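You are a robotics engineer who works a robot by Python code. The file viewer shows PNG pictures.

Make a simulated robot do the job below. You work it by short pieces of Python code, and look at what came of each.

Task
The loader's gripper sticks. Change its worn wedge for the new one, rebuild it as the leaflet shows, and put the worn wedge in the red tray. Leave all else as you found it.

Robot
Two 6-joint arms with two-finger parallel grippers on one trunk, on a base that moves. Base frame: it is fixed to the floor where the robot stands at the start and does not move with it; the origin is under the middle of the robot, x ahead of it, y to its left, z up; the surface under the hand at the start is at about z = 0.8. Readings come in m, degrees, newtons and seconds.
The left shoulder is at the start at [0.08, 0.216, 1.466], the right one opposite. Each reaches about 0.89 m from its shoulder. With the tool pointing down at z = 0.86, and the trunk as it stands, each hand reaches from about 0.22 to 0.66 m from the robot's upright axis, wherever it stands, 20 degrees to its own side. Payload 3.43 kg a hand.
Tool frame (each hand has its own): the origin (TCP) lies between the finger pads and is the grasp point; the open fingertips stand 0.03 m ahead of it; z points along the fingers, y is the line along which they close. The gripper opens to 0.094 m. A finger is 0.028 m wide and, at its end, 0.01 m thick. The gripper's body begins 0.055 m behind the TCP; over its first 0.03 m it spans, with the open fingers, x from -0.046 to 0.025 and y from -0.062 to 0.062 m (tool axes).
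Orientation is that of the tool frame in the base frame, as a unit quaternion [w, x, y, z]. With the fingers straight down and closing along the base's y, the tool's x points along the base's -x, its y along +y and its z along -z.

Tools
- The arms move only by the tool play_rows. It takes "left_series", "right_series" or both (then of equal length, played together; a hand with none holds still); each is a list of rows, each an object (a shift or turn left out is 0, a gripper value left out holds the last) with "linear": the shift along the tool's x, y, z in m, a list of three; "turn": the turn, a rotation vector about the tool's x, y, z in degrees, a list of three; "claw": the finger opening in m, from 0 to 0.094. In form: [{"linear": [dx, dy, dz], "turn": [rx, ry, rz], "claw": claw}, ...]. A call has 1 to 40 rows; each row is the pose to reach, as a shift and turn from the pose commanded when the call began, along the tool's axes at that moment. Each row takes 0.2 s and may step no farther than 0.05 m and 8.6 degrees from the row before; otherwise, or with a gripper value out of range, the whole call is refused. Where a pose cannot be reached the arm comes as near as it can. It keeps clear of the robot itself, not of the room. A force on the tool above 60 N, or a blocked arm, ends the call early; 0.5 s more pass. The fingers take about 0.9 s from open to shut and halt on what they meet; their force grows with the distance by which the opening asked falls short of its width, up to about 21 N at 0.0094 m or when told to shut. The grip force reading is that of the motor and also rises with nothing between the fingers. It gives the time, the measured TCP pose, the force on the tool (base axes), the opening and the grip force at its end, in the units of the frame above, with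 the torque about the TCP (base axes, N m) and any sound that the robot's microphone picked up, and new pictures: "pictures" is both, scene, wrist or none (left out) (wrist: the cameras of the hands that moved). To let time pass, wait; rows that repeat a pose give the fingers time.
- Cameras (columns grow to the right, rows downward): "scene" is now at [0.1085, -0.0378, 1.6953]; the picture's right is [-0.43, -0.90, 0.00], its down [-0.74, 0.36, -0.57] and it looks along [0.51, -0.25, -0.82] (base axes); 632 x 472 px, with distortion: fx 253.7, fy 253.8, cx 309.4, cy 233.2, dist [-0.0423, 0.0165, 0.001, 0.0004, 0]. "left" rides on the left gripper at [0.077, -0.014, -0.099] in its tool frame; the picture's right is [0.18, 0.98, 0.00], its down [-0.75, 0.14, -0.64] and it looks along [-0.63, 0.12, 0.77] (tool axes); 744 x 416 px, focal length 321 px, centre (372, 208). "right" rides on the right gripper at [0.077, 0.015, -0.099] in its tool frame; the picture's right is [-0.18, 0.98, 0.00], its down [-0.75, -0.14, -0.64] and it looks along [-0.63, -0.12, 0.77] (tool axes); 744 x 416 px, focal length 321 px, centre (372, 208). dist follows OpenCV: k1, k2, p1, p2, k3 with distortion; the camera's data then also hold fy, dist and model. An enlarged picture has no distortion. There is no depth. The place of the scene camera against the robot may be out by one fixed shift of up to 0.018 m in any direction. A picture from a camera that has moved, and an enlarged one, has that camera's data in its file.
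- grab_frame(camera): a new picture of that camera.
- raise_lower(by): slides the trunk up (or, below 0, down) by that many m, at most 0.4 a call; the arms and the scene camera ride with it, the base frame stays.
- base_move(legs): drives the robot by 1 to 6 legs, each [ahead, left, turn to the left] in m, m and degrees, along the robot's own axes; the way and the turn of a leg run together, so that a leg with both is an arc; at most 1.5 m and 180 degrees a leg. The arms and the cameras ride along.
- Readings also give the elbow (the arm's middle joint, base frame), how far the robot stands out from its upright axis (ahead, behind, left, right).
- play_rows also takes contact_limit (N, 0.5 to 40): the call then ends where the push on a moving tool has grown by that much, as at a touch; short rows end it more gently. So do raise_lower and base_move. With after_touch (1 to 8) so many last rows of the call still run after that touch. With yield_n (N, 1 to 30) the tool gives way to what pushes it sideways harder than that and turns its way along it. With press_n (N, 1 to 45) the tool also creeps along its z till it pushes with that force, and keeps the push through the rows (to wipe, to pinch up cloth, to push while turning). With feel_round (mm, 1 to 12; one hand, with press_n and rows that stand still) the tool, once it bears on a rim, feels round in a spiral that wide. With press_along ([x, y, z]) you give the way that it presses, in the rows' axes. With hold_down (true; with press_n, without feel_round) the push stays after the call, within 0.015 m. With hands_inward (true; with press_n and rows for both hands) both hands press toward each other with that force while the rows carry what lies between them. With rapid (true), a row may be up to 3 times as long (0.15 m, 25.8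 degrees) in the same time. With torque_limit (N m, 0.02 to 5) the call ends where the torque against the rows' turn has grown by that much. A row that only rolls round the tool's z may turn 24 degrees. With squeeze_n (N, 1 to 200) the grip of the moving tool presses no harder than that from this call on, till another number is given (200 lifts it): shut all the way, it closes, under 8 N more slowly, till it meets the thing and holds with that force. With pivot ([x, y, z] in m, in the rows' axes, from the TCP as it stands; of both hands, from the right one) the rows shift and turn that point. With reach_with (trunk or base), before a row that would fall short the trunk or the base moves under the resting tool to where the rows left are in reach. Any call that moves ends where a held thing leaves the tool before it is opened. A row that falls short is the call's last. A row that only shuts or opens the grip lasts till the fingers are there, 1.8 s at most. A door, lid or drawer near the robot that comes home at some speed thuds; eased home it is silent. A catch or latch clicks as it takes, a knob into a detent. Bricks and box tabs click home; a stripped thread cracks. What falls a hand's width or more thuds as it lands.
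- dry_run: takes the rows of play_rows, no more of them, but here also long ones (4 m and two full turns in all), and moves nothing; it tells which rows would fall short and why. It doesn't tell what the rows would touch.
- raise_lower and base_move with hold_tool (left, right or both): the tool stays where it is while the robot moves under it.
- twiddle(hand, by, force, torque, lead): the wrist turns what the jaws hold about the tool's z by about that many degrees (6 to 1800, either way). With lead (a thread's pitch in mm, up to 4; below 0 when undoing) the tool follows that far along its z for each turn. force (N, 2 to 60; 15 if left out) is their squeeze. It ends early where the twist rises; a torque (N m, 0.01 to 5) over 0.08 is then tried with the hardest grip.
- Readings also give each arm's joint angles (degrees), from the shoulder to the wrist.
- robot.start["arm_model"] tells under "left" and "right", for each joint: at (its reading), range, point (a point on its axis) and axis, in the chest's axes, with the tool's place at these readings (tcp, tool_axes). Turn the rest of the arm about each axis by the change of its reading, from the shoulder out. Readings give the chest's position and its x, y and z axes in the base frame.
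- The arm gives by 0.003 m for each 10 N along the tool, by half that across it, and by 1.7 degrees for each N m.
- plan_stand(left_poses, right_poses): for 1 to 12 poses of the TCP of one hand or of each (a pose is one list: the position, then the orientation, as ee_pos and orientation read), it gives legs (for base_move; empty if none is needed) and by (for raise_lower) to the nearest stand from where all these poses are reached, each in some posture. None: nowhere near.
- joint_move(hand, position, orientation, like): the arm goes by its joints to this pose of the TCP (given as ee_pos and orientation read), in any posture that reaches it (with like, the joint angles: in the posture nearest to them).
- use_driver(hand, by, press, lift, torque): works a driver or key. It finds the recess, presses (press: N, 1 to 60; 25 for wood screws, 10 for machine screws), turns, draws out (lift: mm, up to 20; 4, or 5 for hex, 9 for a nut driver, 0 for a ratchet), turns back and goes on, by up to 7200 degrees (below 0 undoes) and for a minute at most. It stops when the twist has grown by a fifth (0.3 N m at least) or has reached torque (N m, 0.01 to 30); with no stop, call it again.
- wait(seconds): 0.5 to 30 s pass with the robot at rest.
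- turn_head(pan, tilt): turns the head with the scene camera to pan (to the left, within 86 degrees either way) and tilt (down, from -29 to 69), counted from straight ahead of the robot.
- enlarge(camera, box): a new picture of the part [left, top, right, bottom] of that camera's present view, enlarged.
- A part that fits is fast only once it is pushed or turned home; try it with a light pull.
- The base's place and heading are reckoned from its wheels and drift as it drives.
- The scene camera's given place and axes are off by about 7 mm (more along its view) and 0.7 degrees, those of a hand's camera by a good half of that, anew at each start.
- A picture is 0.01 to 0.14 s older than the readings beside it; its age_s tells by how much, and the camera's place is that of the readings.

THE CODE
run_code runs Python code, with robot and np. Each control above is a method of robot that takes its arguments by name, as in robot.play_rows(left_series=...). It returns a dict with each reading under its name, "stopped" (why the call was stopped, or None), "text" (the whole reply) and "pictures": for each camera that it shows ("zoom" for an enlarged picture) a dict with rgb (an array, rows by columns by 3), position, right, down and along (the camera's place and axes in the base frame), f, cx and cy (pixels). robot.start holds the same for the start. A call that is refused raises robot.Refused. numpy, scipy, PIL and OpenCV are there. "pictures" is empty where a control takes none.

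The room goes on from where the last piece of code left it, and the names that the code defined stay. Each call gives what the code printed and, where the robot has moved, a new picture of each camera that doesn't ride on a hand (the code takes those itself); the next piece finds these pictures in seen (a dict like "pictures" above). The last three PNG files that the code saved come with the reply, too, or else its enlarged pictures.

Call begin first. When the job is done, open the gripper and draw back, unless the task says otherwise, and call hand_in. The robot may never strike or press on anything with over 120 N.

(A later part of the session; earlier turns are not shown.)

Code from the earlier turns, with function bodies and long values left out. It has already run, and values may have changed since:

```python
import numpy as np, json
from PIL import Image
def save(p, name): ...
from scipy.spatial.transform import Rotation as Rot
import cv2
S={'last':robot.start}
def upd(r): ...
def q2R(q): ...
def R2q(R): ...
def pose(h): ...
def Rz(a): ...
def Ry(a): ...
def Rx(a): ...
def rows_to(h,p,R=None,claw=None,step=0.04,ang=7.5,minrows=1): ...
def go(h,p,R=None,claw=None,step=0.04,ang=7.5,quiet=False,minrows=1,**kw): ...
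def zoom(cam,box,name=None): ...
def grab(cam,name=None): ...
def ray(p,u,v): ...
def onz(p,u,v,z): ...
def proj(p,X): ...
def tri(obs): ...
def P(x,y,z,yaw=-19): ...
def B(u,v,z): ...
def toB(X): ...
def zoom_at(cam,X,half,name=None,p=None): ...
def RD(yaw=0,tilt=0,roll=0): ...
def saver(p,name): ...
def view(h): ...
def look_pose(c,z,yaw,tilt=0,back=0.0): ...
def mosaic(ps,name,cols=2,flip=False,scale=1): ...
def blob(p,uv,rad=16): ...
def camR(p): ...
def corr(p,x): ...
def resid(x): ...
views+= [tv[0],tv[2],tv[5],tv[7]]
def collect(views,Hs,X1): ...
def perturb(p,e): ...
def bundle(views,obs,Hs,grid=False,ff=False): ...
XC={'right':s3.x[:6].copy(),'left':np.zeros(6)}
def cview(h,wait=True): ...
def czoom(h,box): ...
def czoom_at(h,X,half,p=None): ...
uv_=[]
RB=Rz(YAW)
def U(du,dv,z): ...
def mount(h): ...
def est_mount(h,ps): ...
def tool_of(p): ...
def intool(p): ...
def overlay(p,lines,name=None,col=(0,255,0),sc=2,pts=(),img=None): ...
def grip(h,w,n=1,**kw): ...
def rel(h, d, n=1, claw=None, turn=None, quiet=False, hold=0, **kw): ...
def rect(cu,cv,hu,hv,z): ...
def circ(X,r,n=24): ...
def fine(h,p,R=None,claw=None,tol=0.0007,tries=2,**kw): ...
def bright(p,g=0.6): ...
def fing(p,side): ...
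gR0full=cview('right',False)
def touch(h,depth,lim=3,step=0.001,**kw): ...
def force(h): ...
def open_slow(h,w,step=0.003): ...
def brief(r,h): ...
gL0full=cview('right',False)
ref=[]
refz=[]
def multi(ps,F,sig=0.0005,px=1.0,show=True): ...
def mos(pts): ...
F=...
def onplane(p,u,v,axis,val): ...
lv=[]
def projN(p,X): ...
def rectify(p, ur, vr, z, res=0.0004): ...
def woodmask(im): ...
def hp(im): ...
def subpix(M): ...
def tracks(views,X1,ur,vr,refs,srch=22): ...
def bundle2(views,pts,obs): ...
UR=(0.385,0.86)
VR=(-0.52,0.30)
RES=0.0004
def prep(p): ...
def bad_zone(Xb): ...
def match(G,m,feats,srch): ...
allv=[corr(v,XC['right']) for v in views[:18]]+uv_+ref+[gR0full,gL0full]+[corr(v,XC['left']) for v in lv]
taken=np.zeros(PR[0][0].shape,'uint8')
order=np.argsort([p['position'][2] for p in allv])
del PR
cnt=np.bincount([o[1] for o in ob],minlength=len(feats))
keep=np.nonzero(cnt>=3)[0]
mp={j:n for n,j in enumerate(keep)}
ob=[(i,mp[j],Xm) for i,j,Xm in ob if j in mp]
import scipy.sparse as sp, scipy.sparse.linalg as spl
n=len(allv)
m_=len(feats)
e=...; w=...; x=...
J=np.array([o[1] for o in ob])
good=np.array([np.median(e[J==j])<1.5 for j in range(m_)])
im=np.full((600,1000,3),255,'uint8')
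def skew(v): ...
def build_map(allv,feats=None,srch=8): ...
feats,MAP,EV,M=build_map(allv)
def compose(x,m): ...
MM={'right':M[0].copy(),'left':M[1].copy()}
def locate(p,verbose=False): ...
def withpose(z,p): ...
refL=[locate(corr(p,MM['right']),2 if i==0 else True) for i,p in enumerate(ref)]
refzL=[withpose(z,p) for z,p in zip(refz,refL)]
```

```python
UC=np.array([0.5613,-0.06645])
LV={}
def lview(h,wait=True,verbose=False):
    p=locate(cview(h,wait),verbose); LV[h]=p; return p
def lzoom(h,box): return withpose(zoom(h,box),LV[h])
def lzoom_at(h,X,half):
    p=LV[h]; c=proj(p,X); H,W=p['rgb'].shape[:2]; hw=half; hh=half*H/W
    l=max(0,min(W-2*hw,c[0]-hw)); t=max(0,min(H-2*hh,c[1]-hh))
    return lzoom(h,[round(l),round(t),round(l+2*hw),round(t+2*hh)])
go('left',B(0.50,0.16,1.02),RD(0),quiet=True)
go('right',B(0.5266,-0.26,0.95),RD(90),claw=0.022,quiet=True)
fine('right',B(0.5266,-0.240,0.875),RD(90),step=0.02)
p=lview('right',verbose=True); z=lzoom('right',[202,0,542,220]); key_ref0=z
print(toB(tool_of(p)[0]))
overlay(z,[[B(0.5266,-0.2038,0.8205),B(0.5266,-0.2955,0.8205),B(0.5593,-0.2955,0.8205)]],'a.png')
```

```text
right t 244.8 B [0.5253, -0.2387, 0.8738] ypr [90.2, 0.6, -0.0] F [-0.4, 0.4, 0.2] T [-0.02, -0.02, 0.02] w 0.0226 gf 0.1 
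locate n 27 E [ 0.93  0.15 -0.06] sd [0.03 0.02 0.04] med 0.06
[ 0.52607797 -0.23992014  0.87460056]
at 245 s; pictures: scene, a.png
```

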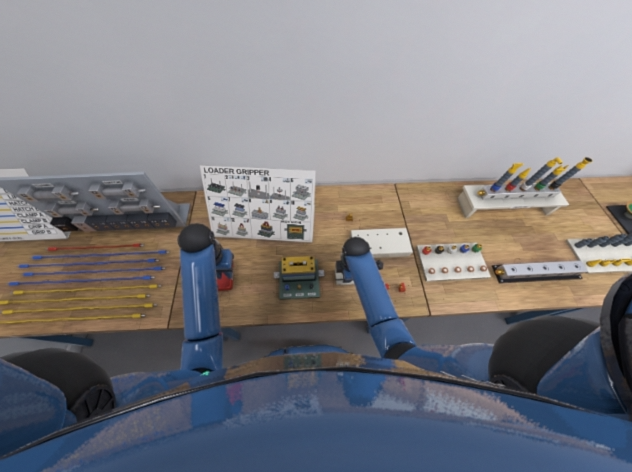

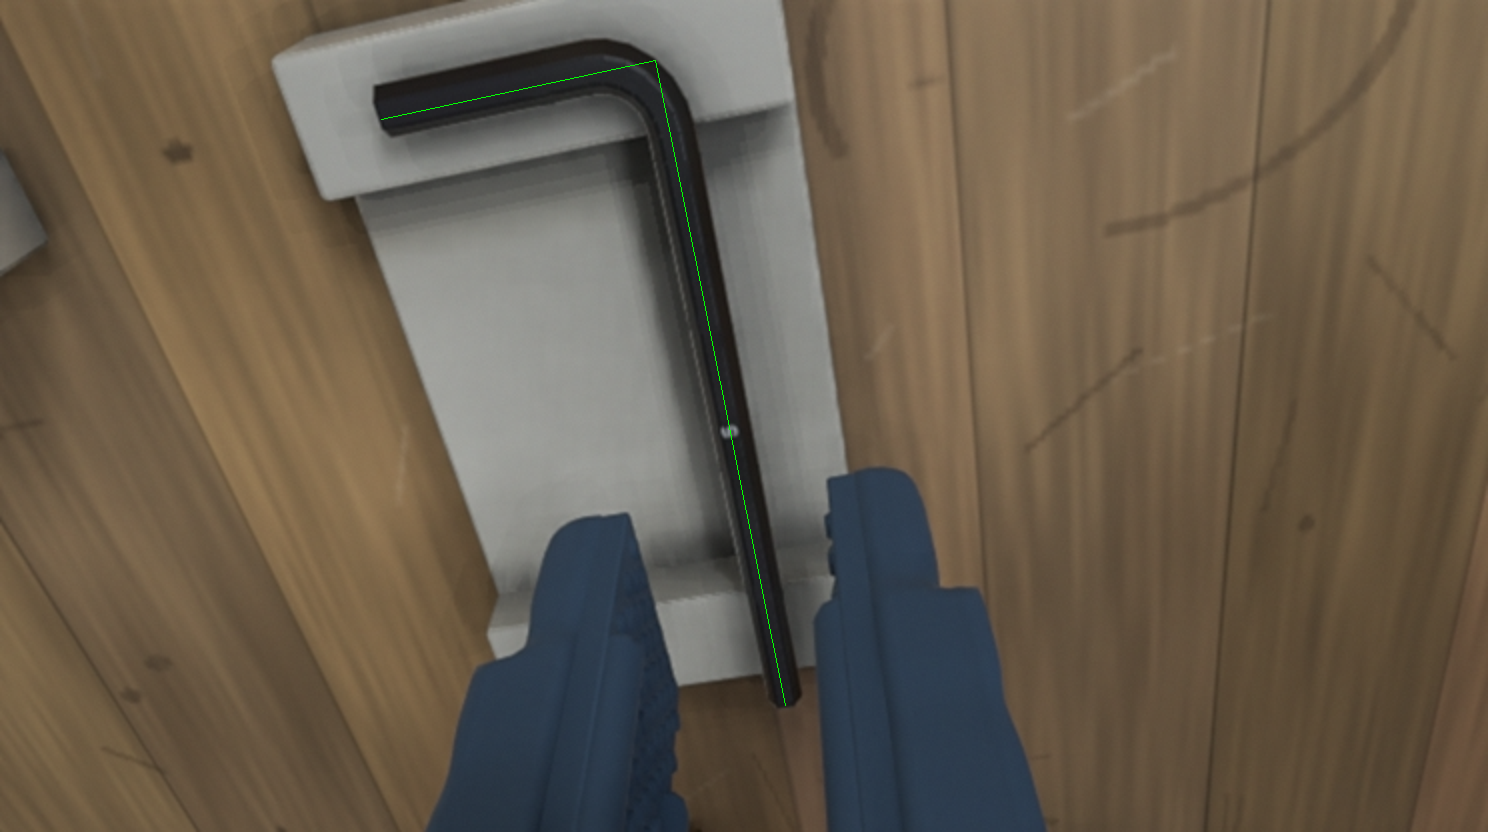

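```python
def tcpB(h): return toB(tool_of(LV[h])[0])
def servo(h,target,R=None,tol=0.0004,tries=3,show=True):
    # move by located pictures; target in bench axes
    for k in range(tries+1):
        lview(h); t,Rt=tool_of(LV[h]); d=np.array(target)-toB(t)
        turn=np.zeros(3) if R is None else toB(Rot.from_matrix(R@Rt.T).as_rotvec(degrees=True))
        if (np.abs(d).max()<tol and np.abs(turn).max()<0.2) or k==tries: break
        r=rel(h,d,n=max(2,int(np.ceil(np.linalg.norm(d)/0.01))),turn=turn,quiet=True)
        if r['stopped']: brief(r,h); break
    if show: print(h,'servo at',np.round(toB(t),4),'err mm',np.round(d*1000,2),'turn',np.round(turn,2),'k',k,'n',LV[h]['nloc'])
    return d
servo('right',[0.5266,-0.240,0.855],RD(90))
servo('right',[0.5266,-0.240,0.8385],RD(90),tol=0.0007,tries=2)
key_grip_pose=tcpB('right'); kz0=lzoom('right',[202,0,542,220])
grip('right',0.0,2); force('right')
lview('right'); kz1=lzoom('right',[202,0,542,220])
rel('right',[0,0,0.02],n=5)
lview('right'); kz2=lzoom('right',[202,0,542,220])
mosaic([kz0,kz1,kz2],'a.png')
```

```text
right servo at [ 0.5267 -0.2393  0.8555] err mm [-0.14 -0.71 -0.46] turn [ 0.02 -0.11  0.26] k 3 n 26
right servo at [ 0.5261 -0.2401  0.8378] err mm [0.49 0.15 0.68] turn [-0.01 -0.1  -0.17] k 1 n 19
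right t 252.2 B [0.5261, -0.2391, 0.8369] ypr [90.2, -0.4, -0.3] F [0.1, -0.1, -0.0] T [0.0, 0.02, 0.04] w 0.005 gf 20.6 
right t 252.7 B [0.5261, -0.2391, 0.8369] ypr [90.2, -0.4, -0.3] F [-0.1, 0.1, 0.1] T [-0.02, 0.0, -0.02] w 0.005 gf 21.2 
right t 254.6 B [0.5269, -0.2396, 0.8589] ypr [90.2, -0.4, -0.3] F [0.2, -1.3, -0.5] T [-0.0, 0.03, 0.0] w 0.005 gf 21.3
at 255 s; pictures: scene, a.png
```

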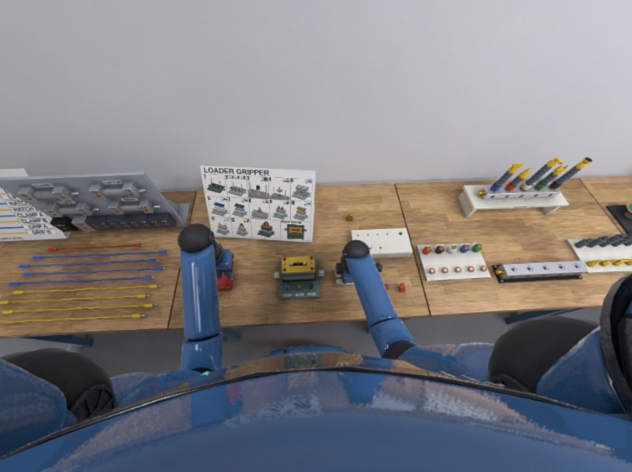

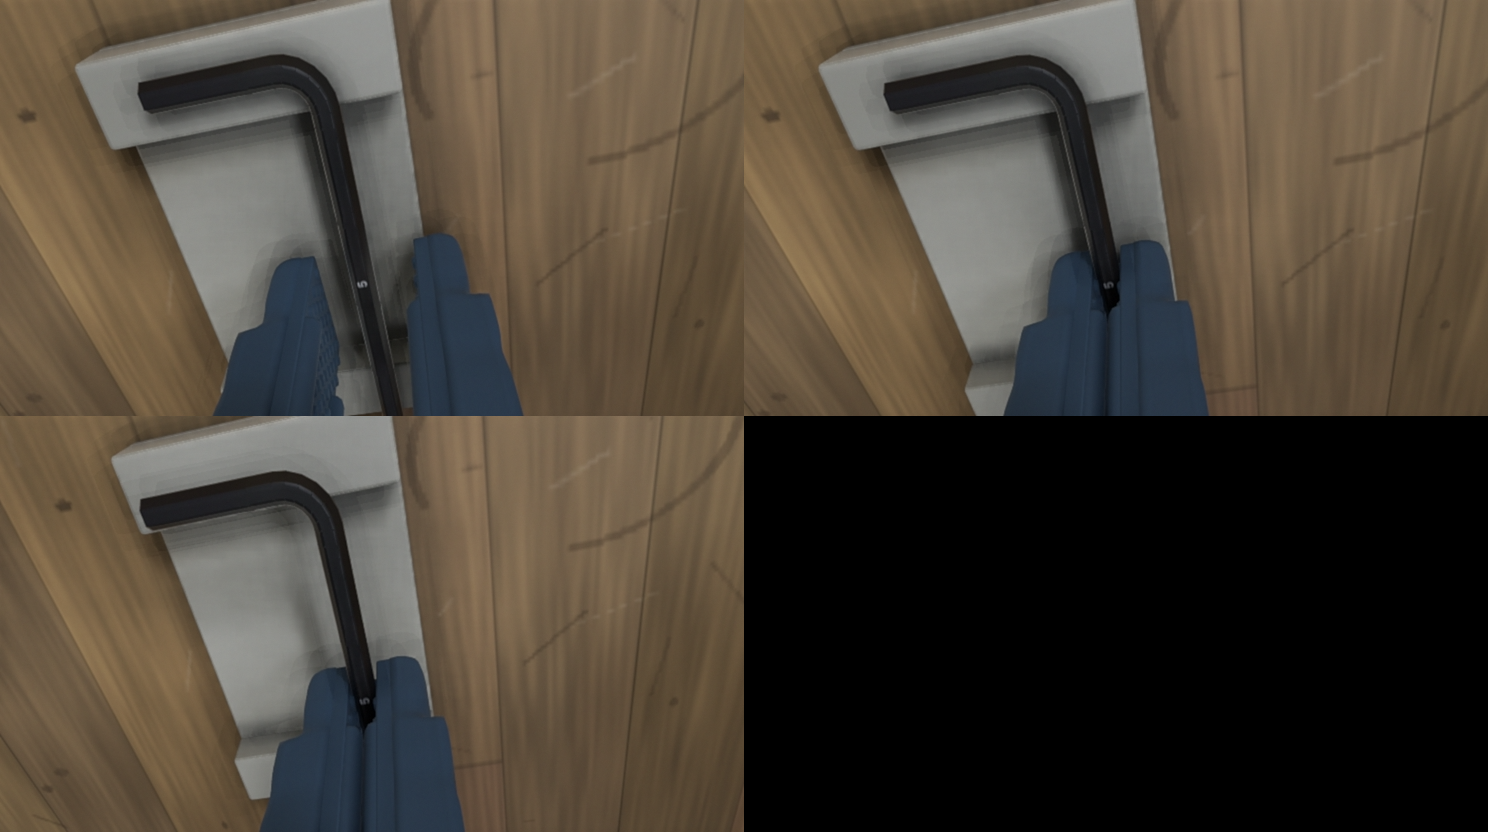

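```python
KEY_R=dict(tip=np.array([-0.0363,0,0.0195]),bend=np.array([0.0554,0,0.0195]),short=np.array([0.0554,-0.0327,0.0195]))
go('right',B(0.51,-0.24,0.96),RD(90),step=0.03)
go('right',B(0.48,-0.20,0.98),RD(-15))
go('right',B(0.47,-0.15,0.98),RD(-120))
print(S['last']['right_joint angles'])
def Rpres(psi):
    zd=RB@np.array([np.cos(np.radians(psi)),np.sin(np.radians(psi)),0]); xd=np.array([0,0,1.]); return np.array([xd,np.cross(zd,xd),zd]).T
KP=B(0.48,0.04,1.013)
Rp=Rpres(60); Pp=KP-Rp@KEY_R['bend']
rows=rows_to('right',Pp,Rp,step=0.02,ang=5)
r=robot.dry_run(right_series=rows); print(r['text'])
```

```text
right t 256.4 B [0.5084, -0.2404, 0.9598] ypr [90.2, 0.1, 0.1] F [0.1, 0.3, -0.5] T [-0.03, -0.01, 0.02] w 0.005 gf 21.2 
right t 259.9 B [0.4803, -0.201, 0.9812] ypr [-15.1, -0.1, -0.2] F [-0.4, -0.4, -0.4] T [0.03, 0.01, 0.02] w 0.005 gf 20.5 
right t 263.2 B [0.4713, -0.1477, 0.9775] ypr [-119.8, 0.4, 0.0] F [0.0, -0.6, 0.3] T [0.01, 0.0, 0.0] w 0.005 gf 21.1 
[-27.8, -6.3, 0.0, 110.7, 0.1, -104.1, 148.2]
every row is in reach
at 263 s; pictures: scene
```

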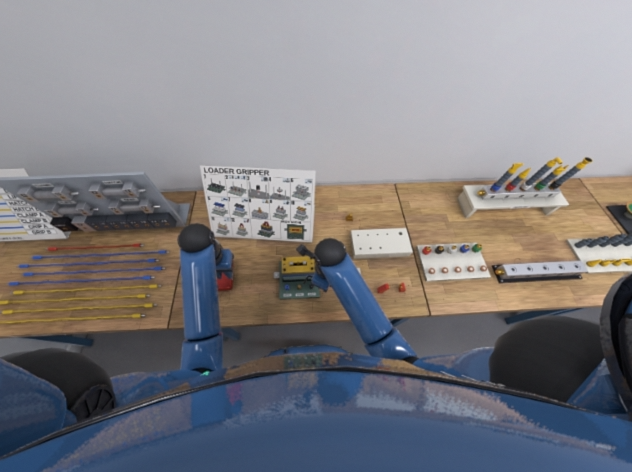

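```python
r=go('right',Pp+[0,0,0.015],Rp,step=0.02,ang=5); print(r['right_joint angles'],r['right_elbow'])
fine('right',Pp,Rp); print(S['last']['right_joint angles'])
RL=RD(-30)
rows=rows_to('left',KP+[0,0,0.007],RL)
print(robot.dry_run(left_series=rows)['text'])
z=zoom_at('scene',KP,60,'a.png')
save(cview('right'),'b.png')
```

```text
right t 267.2 B [0.4699, 0.0223, 0.9728] ypr [174.8, 89.8, -65.2] F [0.8, 0.6, -0.5] T [-0.02, 0.02, -0.02] w 0.005 gf 20.8 
[-38.9, -13.0, 0.0, 77.4, 139.4, -32.2, 36.1] [0.0385, -0.3635, 1.142]
right t 269.3 B [0.4701, 0.0224, 0.9578] ypr [6.3, 89.7, 125.9] F [-0.4, 0.7, 0.5] T [-0.04, 0.04, 0.0] w 0.005 gf 20.9 
[-38.2, -11.5, 0.0, 72.9, 140.5, -35.3, 33.7]
every row is in reach
at 270 s; pictures: scene, a.png, b.png
```

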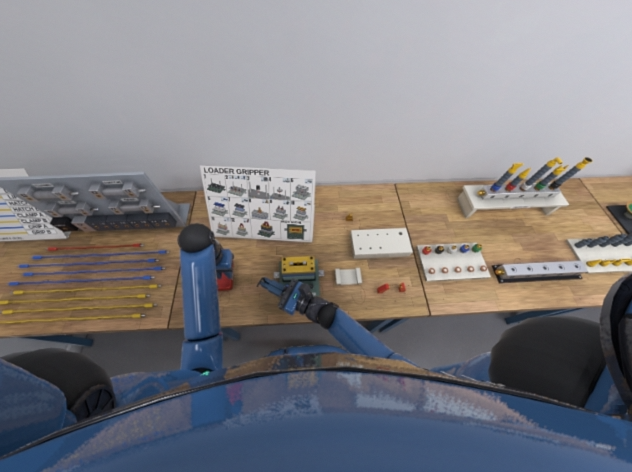

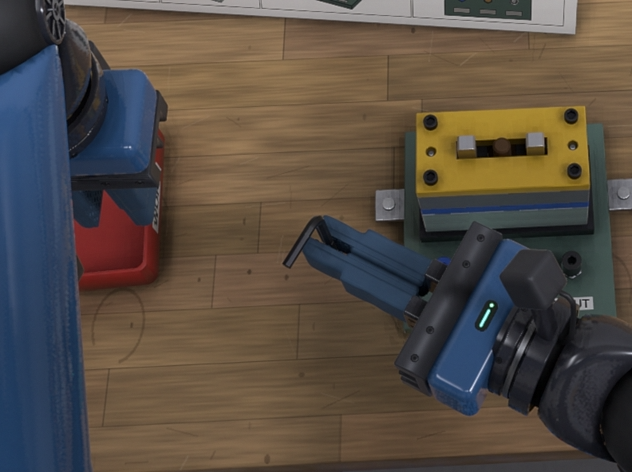

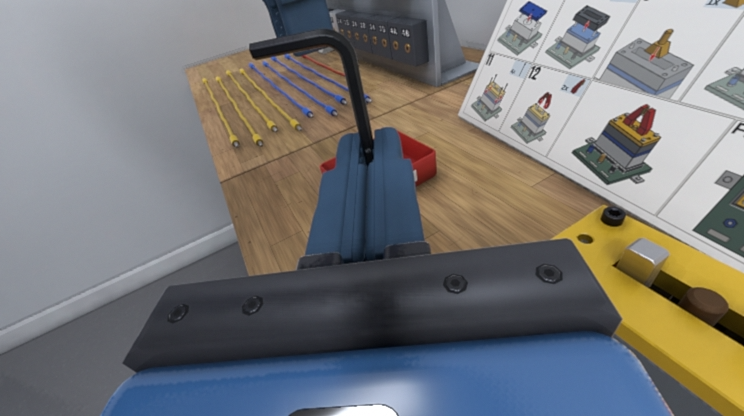

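```python
xl_=RL[:,0]
go('left',B(0.43,0.14,1.02),RL,claw=0.04)
fine('left',KP+[0,0,0.007]+0.055*xl_,RL)
pl=lview('left',verbose=True); pr=cview('right',False)
tR,RR=tool_of(pr); tL,RLn=tool_of(pl)
Kw=[tR+RR@KEY_R[k] for k in ('tip','bend','short')]
print(np.round([RLn.T@(k-tL) for k in Kw],4))
z=lzoom('left',[202,80,542,290]); overlay(z,[Kw],'a.png')
z=czoom('right',[202,0,542,200]); overlay(z,[Kw],'b.png')
```

```text
left t 271.1 B [0.4278, 0.1392, 1.0196] ypr [-29.9, -0.1, 0.2] F [-0.2, 0.6, -0.4] T [0.02, -0.0, -0.02] w 0.0404 gf 0.0 
left t 273.4 B [0.4324, 0.0673, 1.0197] ypr [-29.9, -0.1, -0.2] F [0.4, -0.9, -0.1] T [-0.0, 0.01, -0.01] w 0.0404 gf 0.0 
locate n 45 E [-0.53 -0.89 -0.19] sd [0.03 0.02 0.06] med 0.03
[[-0.0558  0.0004  0.096 ]
 [-0.0556 -0.0001  0.0043]
 [-0.0229 -0.0003  0.0044]]
at 274 s; pictures: scene, a.png, b.png
```

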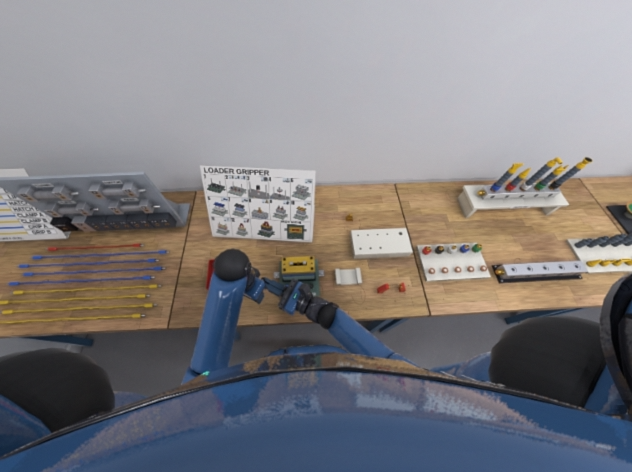

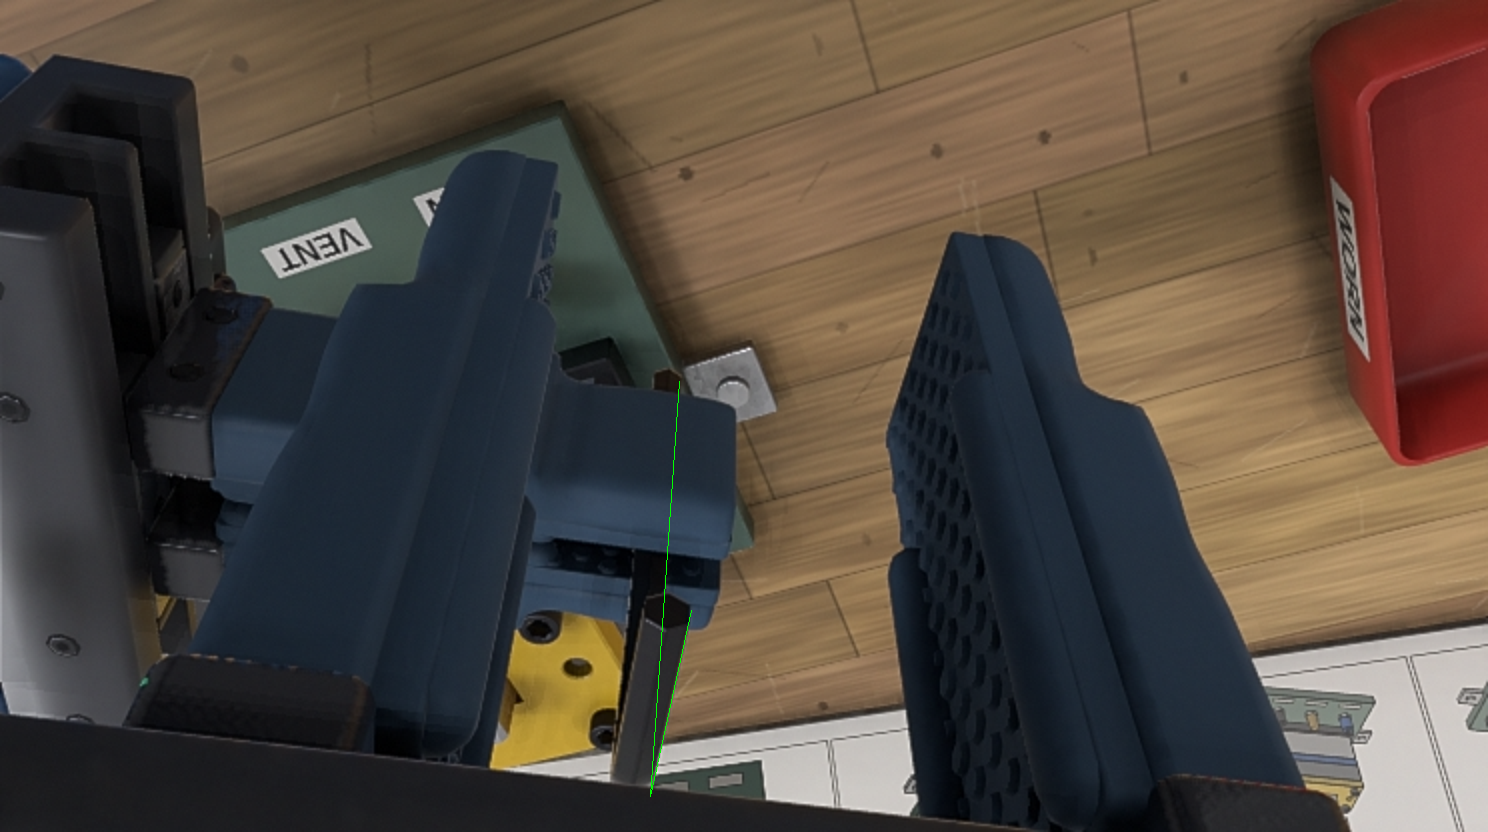

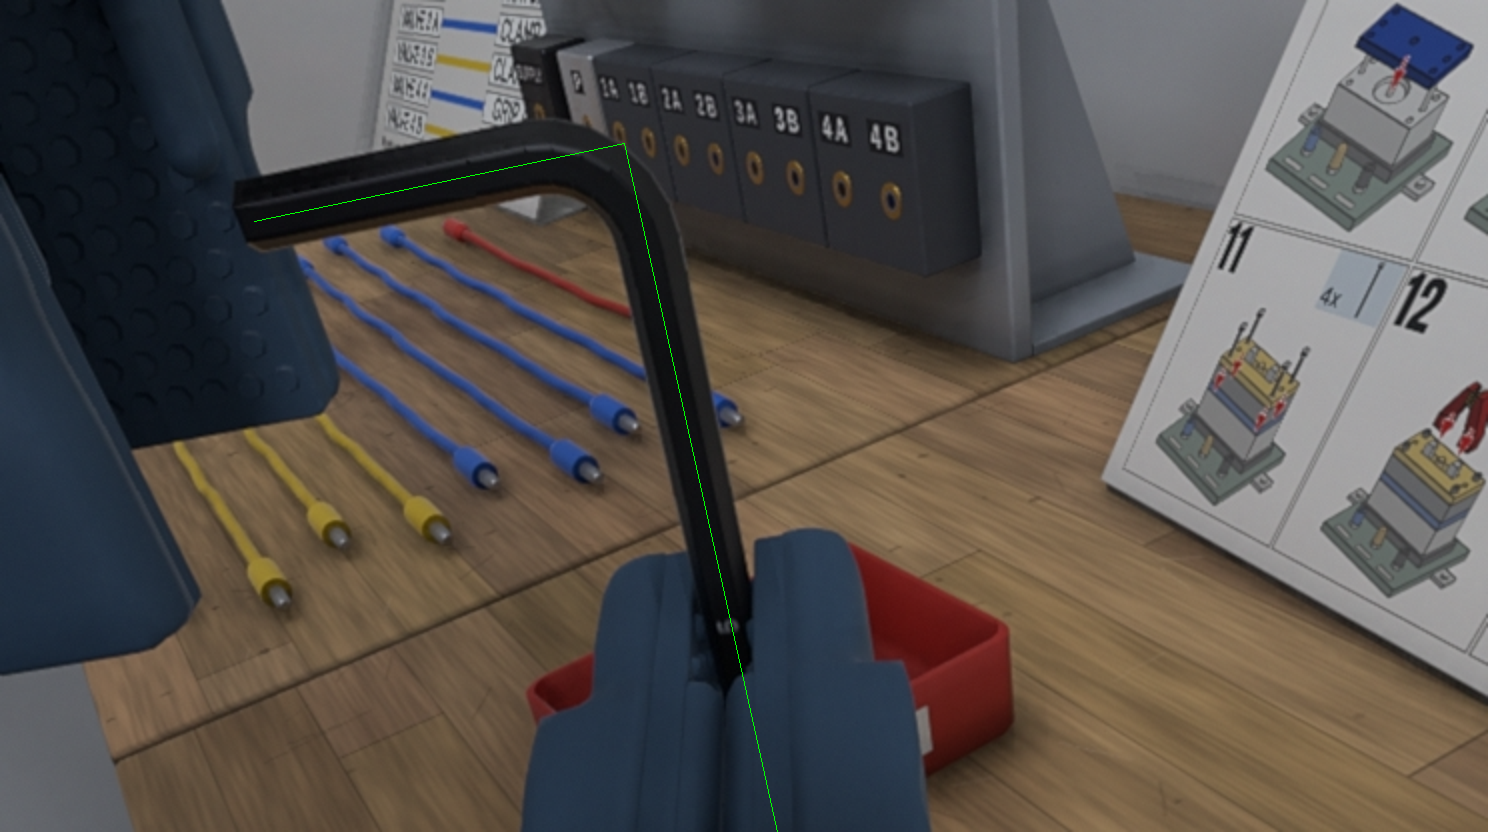

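```python
def ontool(p,u,v,axis,val):
    o,d=ray(intool(p),u,v); return o+d*(val-o[axis])/d[axis]
z=lzoom('left',[202,80,542,290])
e1=ontool(z,667/2,610/2,0,-0.0225); e2=ontool(z,667/2,377/2,0,-0.0558); print(e1,e2)
def relt(h,d,n=2,turn=None,claw=None,quiet=False,**kw):
    rows=[]
    for i in range(1,n+1):
        row={'linear':(np.array(d,float)*i/n).tolist()}
        if turn is not None: row['turn']=(np.array(turn,float)*i/n).tolist()
        if claw is not None: row['claw']=claw
        rows.append(row)
    r=upd(robot.play_rows(**{h+'_series':rows},**kw))
    if not quiet: brief(r,h)
    return r
relt('left',[-0.0556,-0.0016,-0.003],n=6)
pl=lview('left'); pr=cview('right',False)
zl=lzoom('left',[222,40,522,240]); zr=czoom('right',[202,0,542,200])
tR,RR=tool_of(pr); tL,RLn=tool_of(pl)
Kw=[tR+RR@KEY_R[k] for k in ('tip','bend','short')]
print(np.round([RLn.T@(k-tL) for k in Kw],4))
KEY_L=[np.array([0,0,0.0992]),np.array([0,0,0.0075]),np.array([0.0335,0,0.0075])]
overlay(intool(zl),[KEY_L],'a.png'); overlay(zr,[Kw],'b.png')
```

```text
[-0.0225     -0.00300046  0.00365775] [-0.0558     -0.00196909  0.09689262]
left t 275.5 B [0.4799, 0.0395, 1.0211] ypr [-29.8, -0.1, -0.2] F [0.4, 0.8, 0.0] T [-0.0, 0.01, 0.02] w 0.0404 gf 0.1 
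[[0.0002 0.0009 0.0989]
 [0.0004 0.0003 0.0072]
 [0.0331 0.0002 0.0073]]
at 276 s; pictures: scene, a.png, b.png
```

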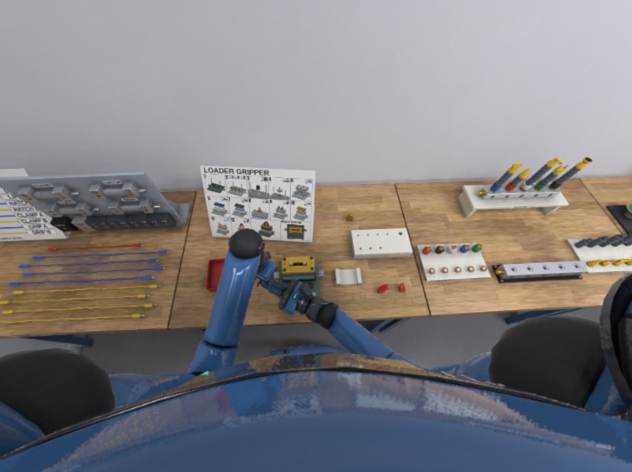

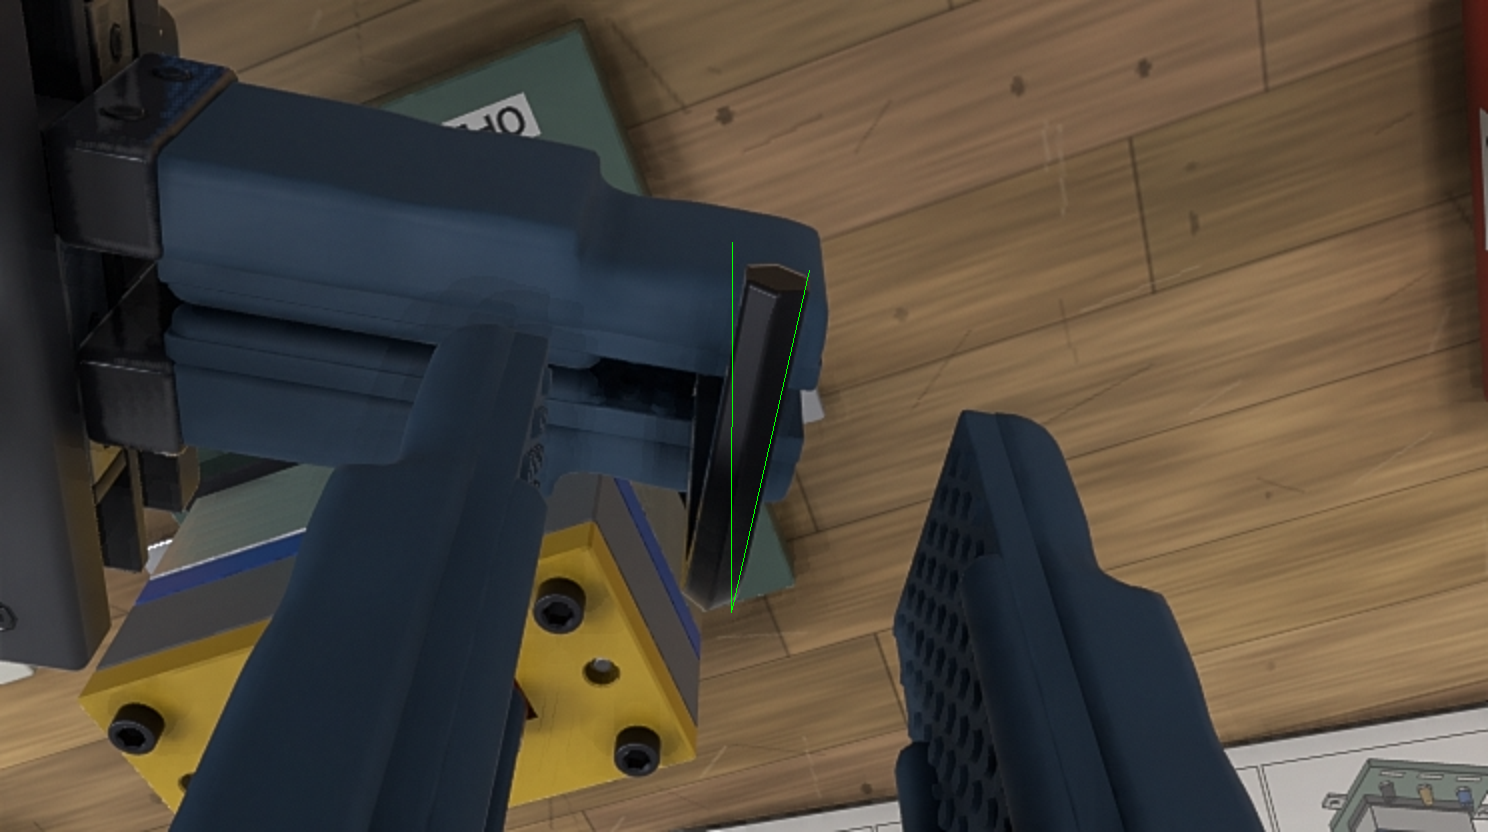

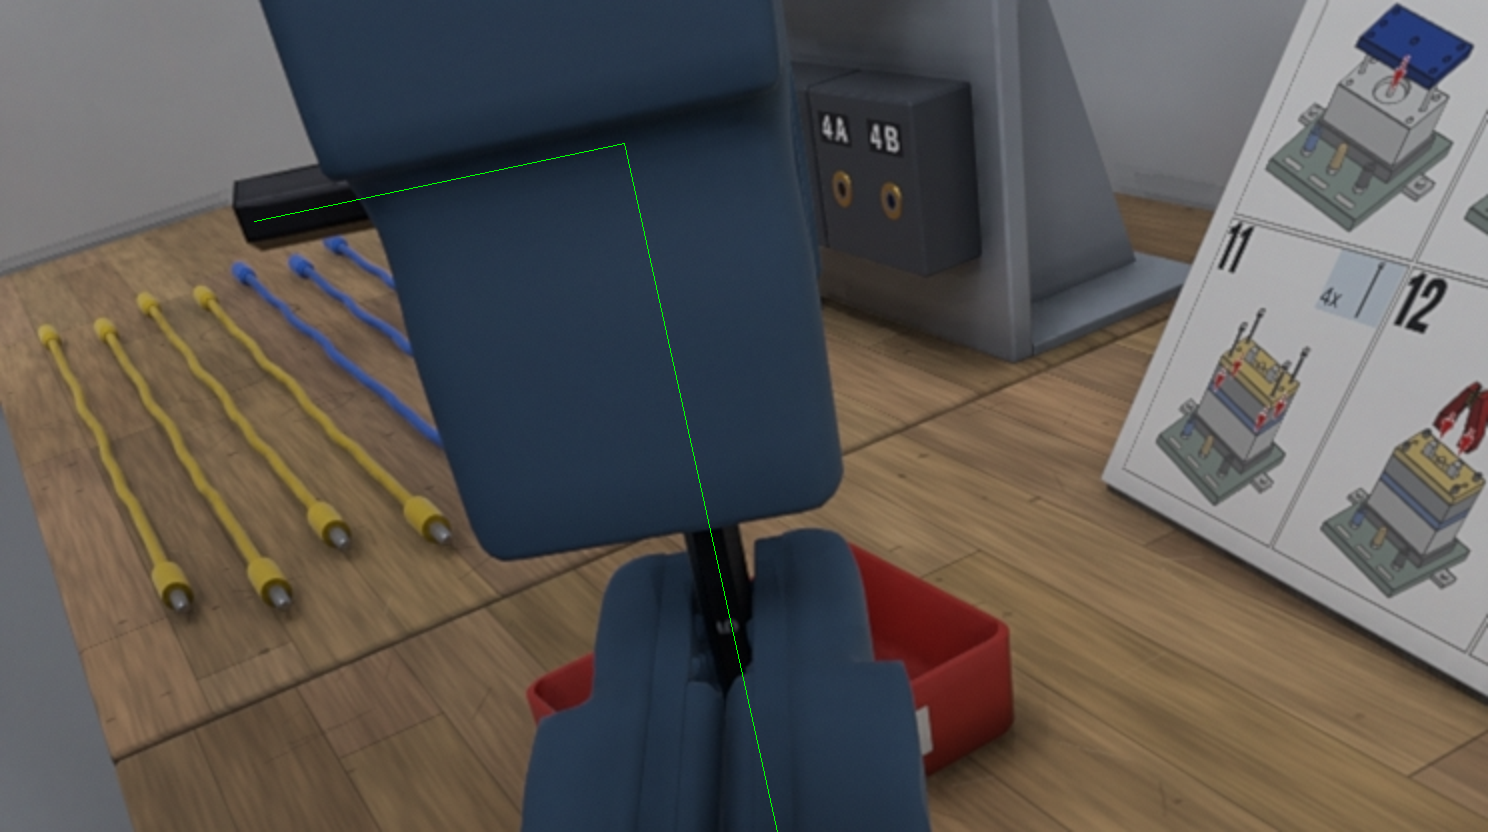

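```python
print(ontool(zl,777/2,279/2,0,0.0335))
relt('left',[0,-0.002,0],n=2)
lview('left'); zl=lzoom('left',[222,40,522,240]); overlay(intool(zl),[KEY_L],'a.png')
grip('left',0.0,2); force('left'); brief(S['last'],'right')
lview('left',False); zl=lzoom('left',[222,40,522,240]); overlay(intool(zl),[KEY_L],'b.png')
```

```text
[ 0.0335     -0.0026858   0.00473927]
left t 276.9 B [0.4778, 0.0383, 1.0222] ypr [-29.8, -0.1, -0.2] F [-0.5, 0.5, 0.4] T [0.0, 0.02, -0.06] w 0.0404 gf 0.1 
left t 278.5 B [0.4781, 0.0383, 1.0219] ypr [-29.8, -0.1, -0.2] F [-0.1, -0.0, -0.2] T [-0.01, -0.03, 0.02] w 0.0047 gf 21.5 
left t 279.0 B [0.4781, 0.0383, 1.0219] ypr [-29.8, -0.1, -0.2] F [0.2, -0.1, 0.1] T [0.04, -0.01, 0.05] w 0.0046 gf 20.6 
right t 279.0 B [0.47, 0.0223, 0.9576] ypr [-16.3, 89.7, 103.3] F [-0.0, 0.1, -0.5] T [0.02, -0.0, -0.01] w 0.005 gf 20.7
at 279 s; pictures: scene, a.png, b.png
```

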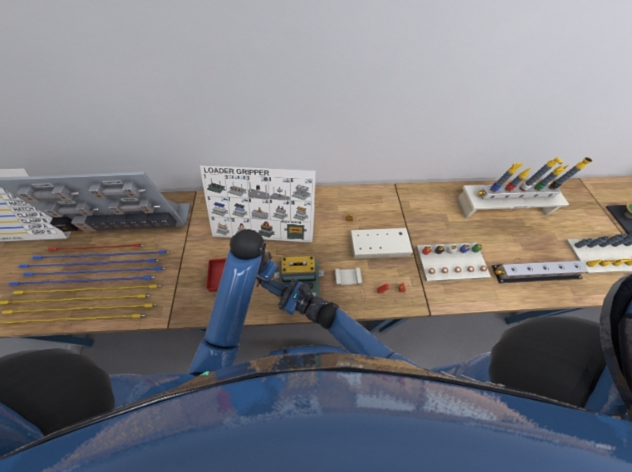

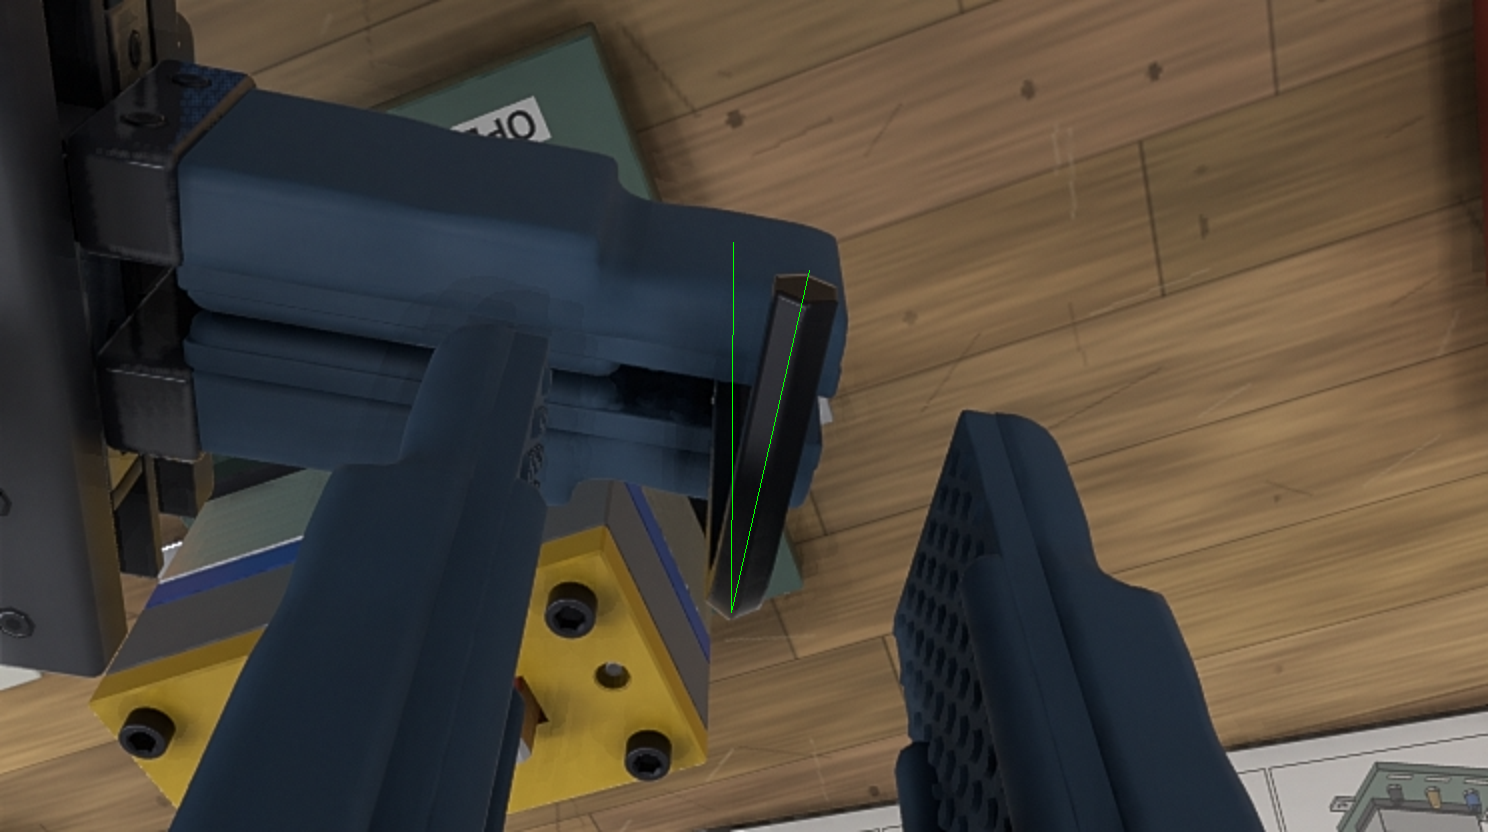

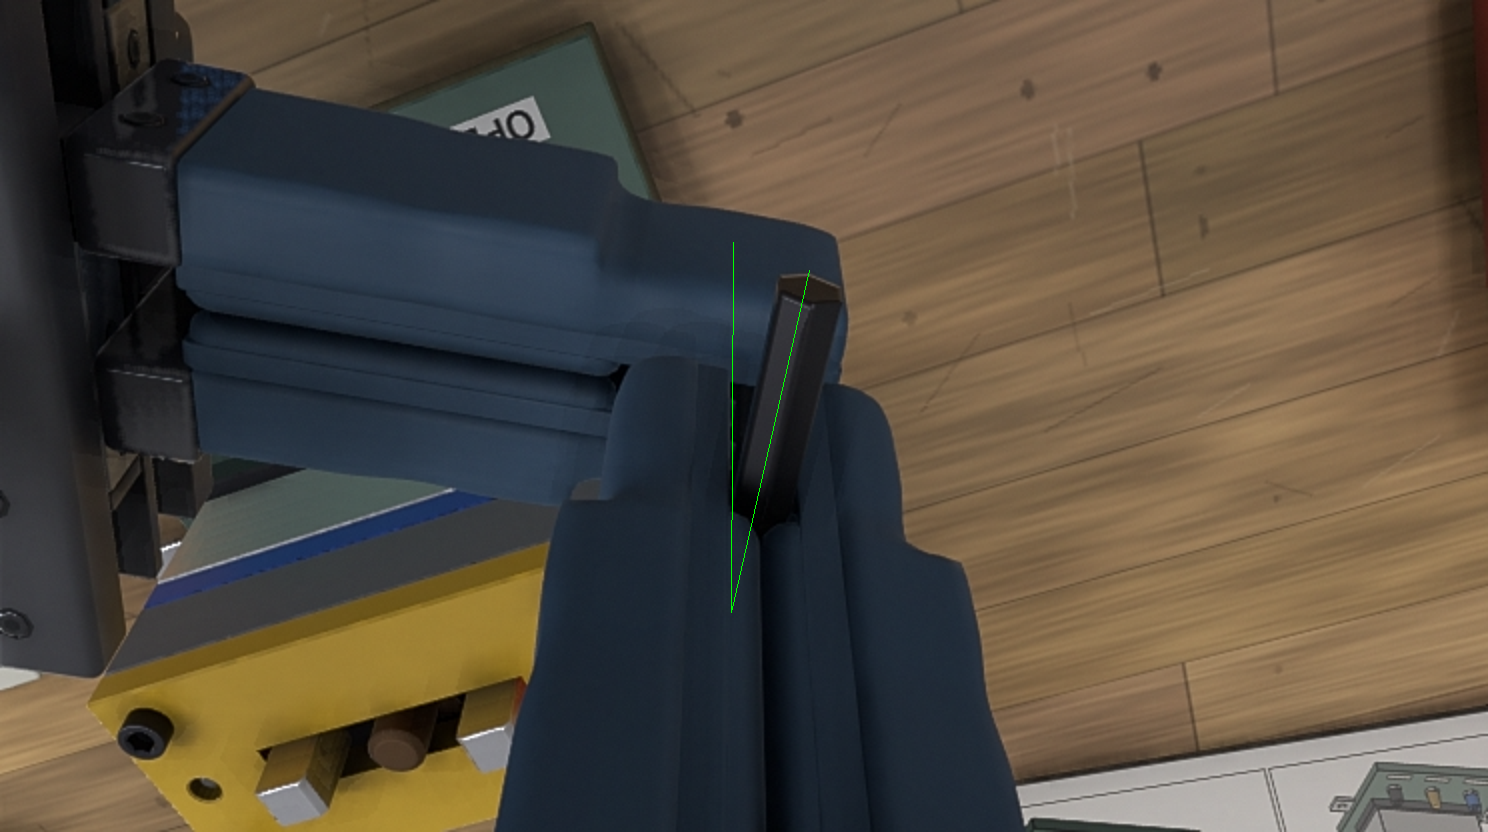

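```python
HAND=dict(left=pose('left'),right=pose('right'))
open_slow('right',0.05)
relt('right',[0,0,-0.05],n=3)
relt('right',[-0.01,0,0],n=1,claw=0.09)
pl=lview('left'); pr=cview('right',False)
zl=lzoom('left',[292,40,452,160]); overlay(intool(zl),[KEY_L],'a.png')
tL,RLn=tool_of(pl)
zr=czoom('right',[202,0,542,240]); overlay(zr,[[tL+RLn@k for k in KEY_L]],'b.png')
```

```text
right t 282.6 B [0.4698, 0.0226, 0.9575] ypr [-31.6, 89.7, 88.0] F [0.1, 0.1, 0.0] T [0.02, 0.01, 0.04] w 0.0504 gf 0.1 
right t 283.7 B [0.4456, -0.0228, 0.9599] ypr [-31.6, 89.7, 88.0] F [0.1, -0.8, 0.0] T [-0.0, 0.01, 0.05] w 0.0504 gf 0.0 
right t 284.5 B [0.4454, -0.0226, 0.9508] ypr [-16.2, 89.7, 103.2] F [0.6, -0.1, -0.6] T [0.01, 0.01, 0.01] w 0.0903 gf 0.0
at 285 s; pictures: scene, a.png, b.png
```

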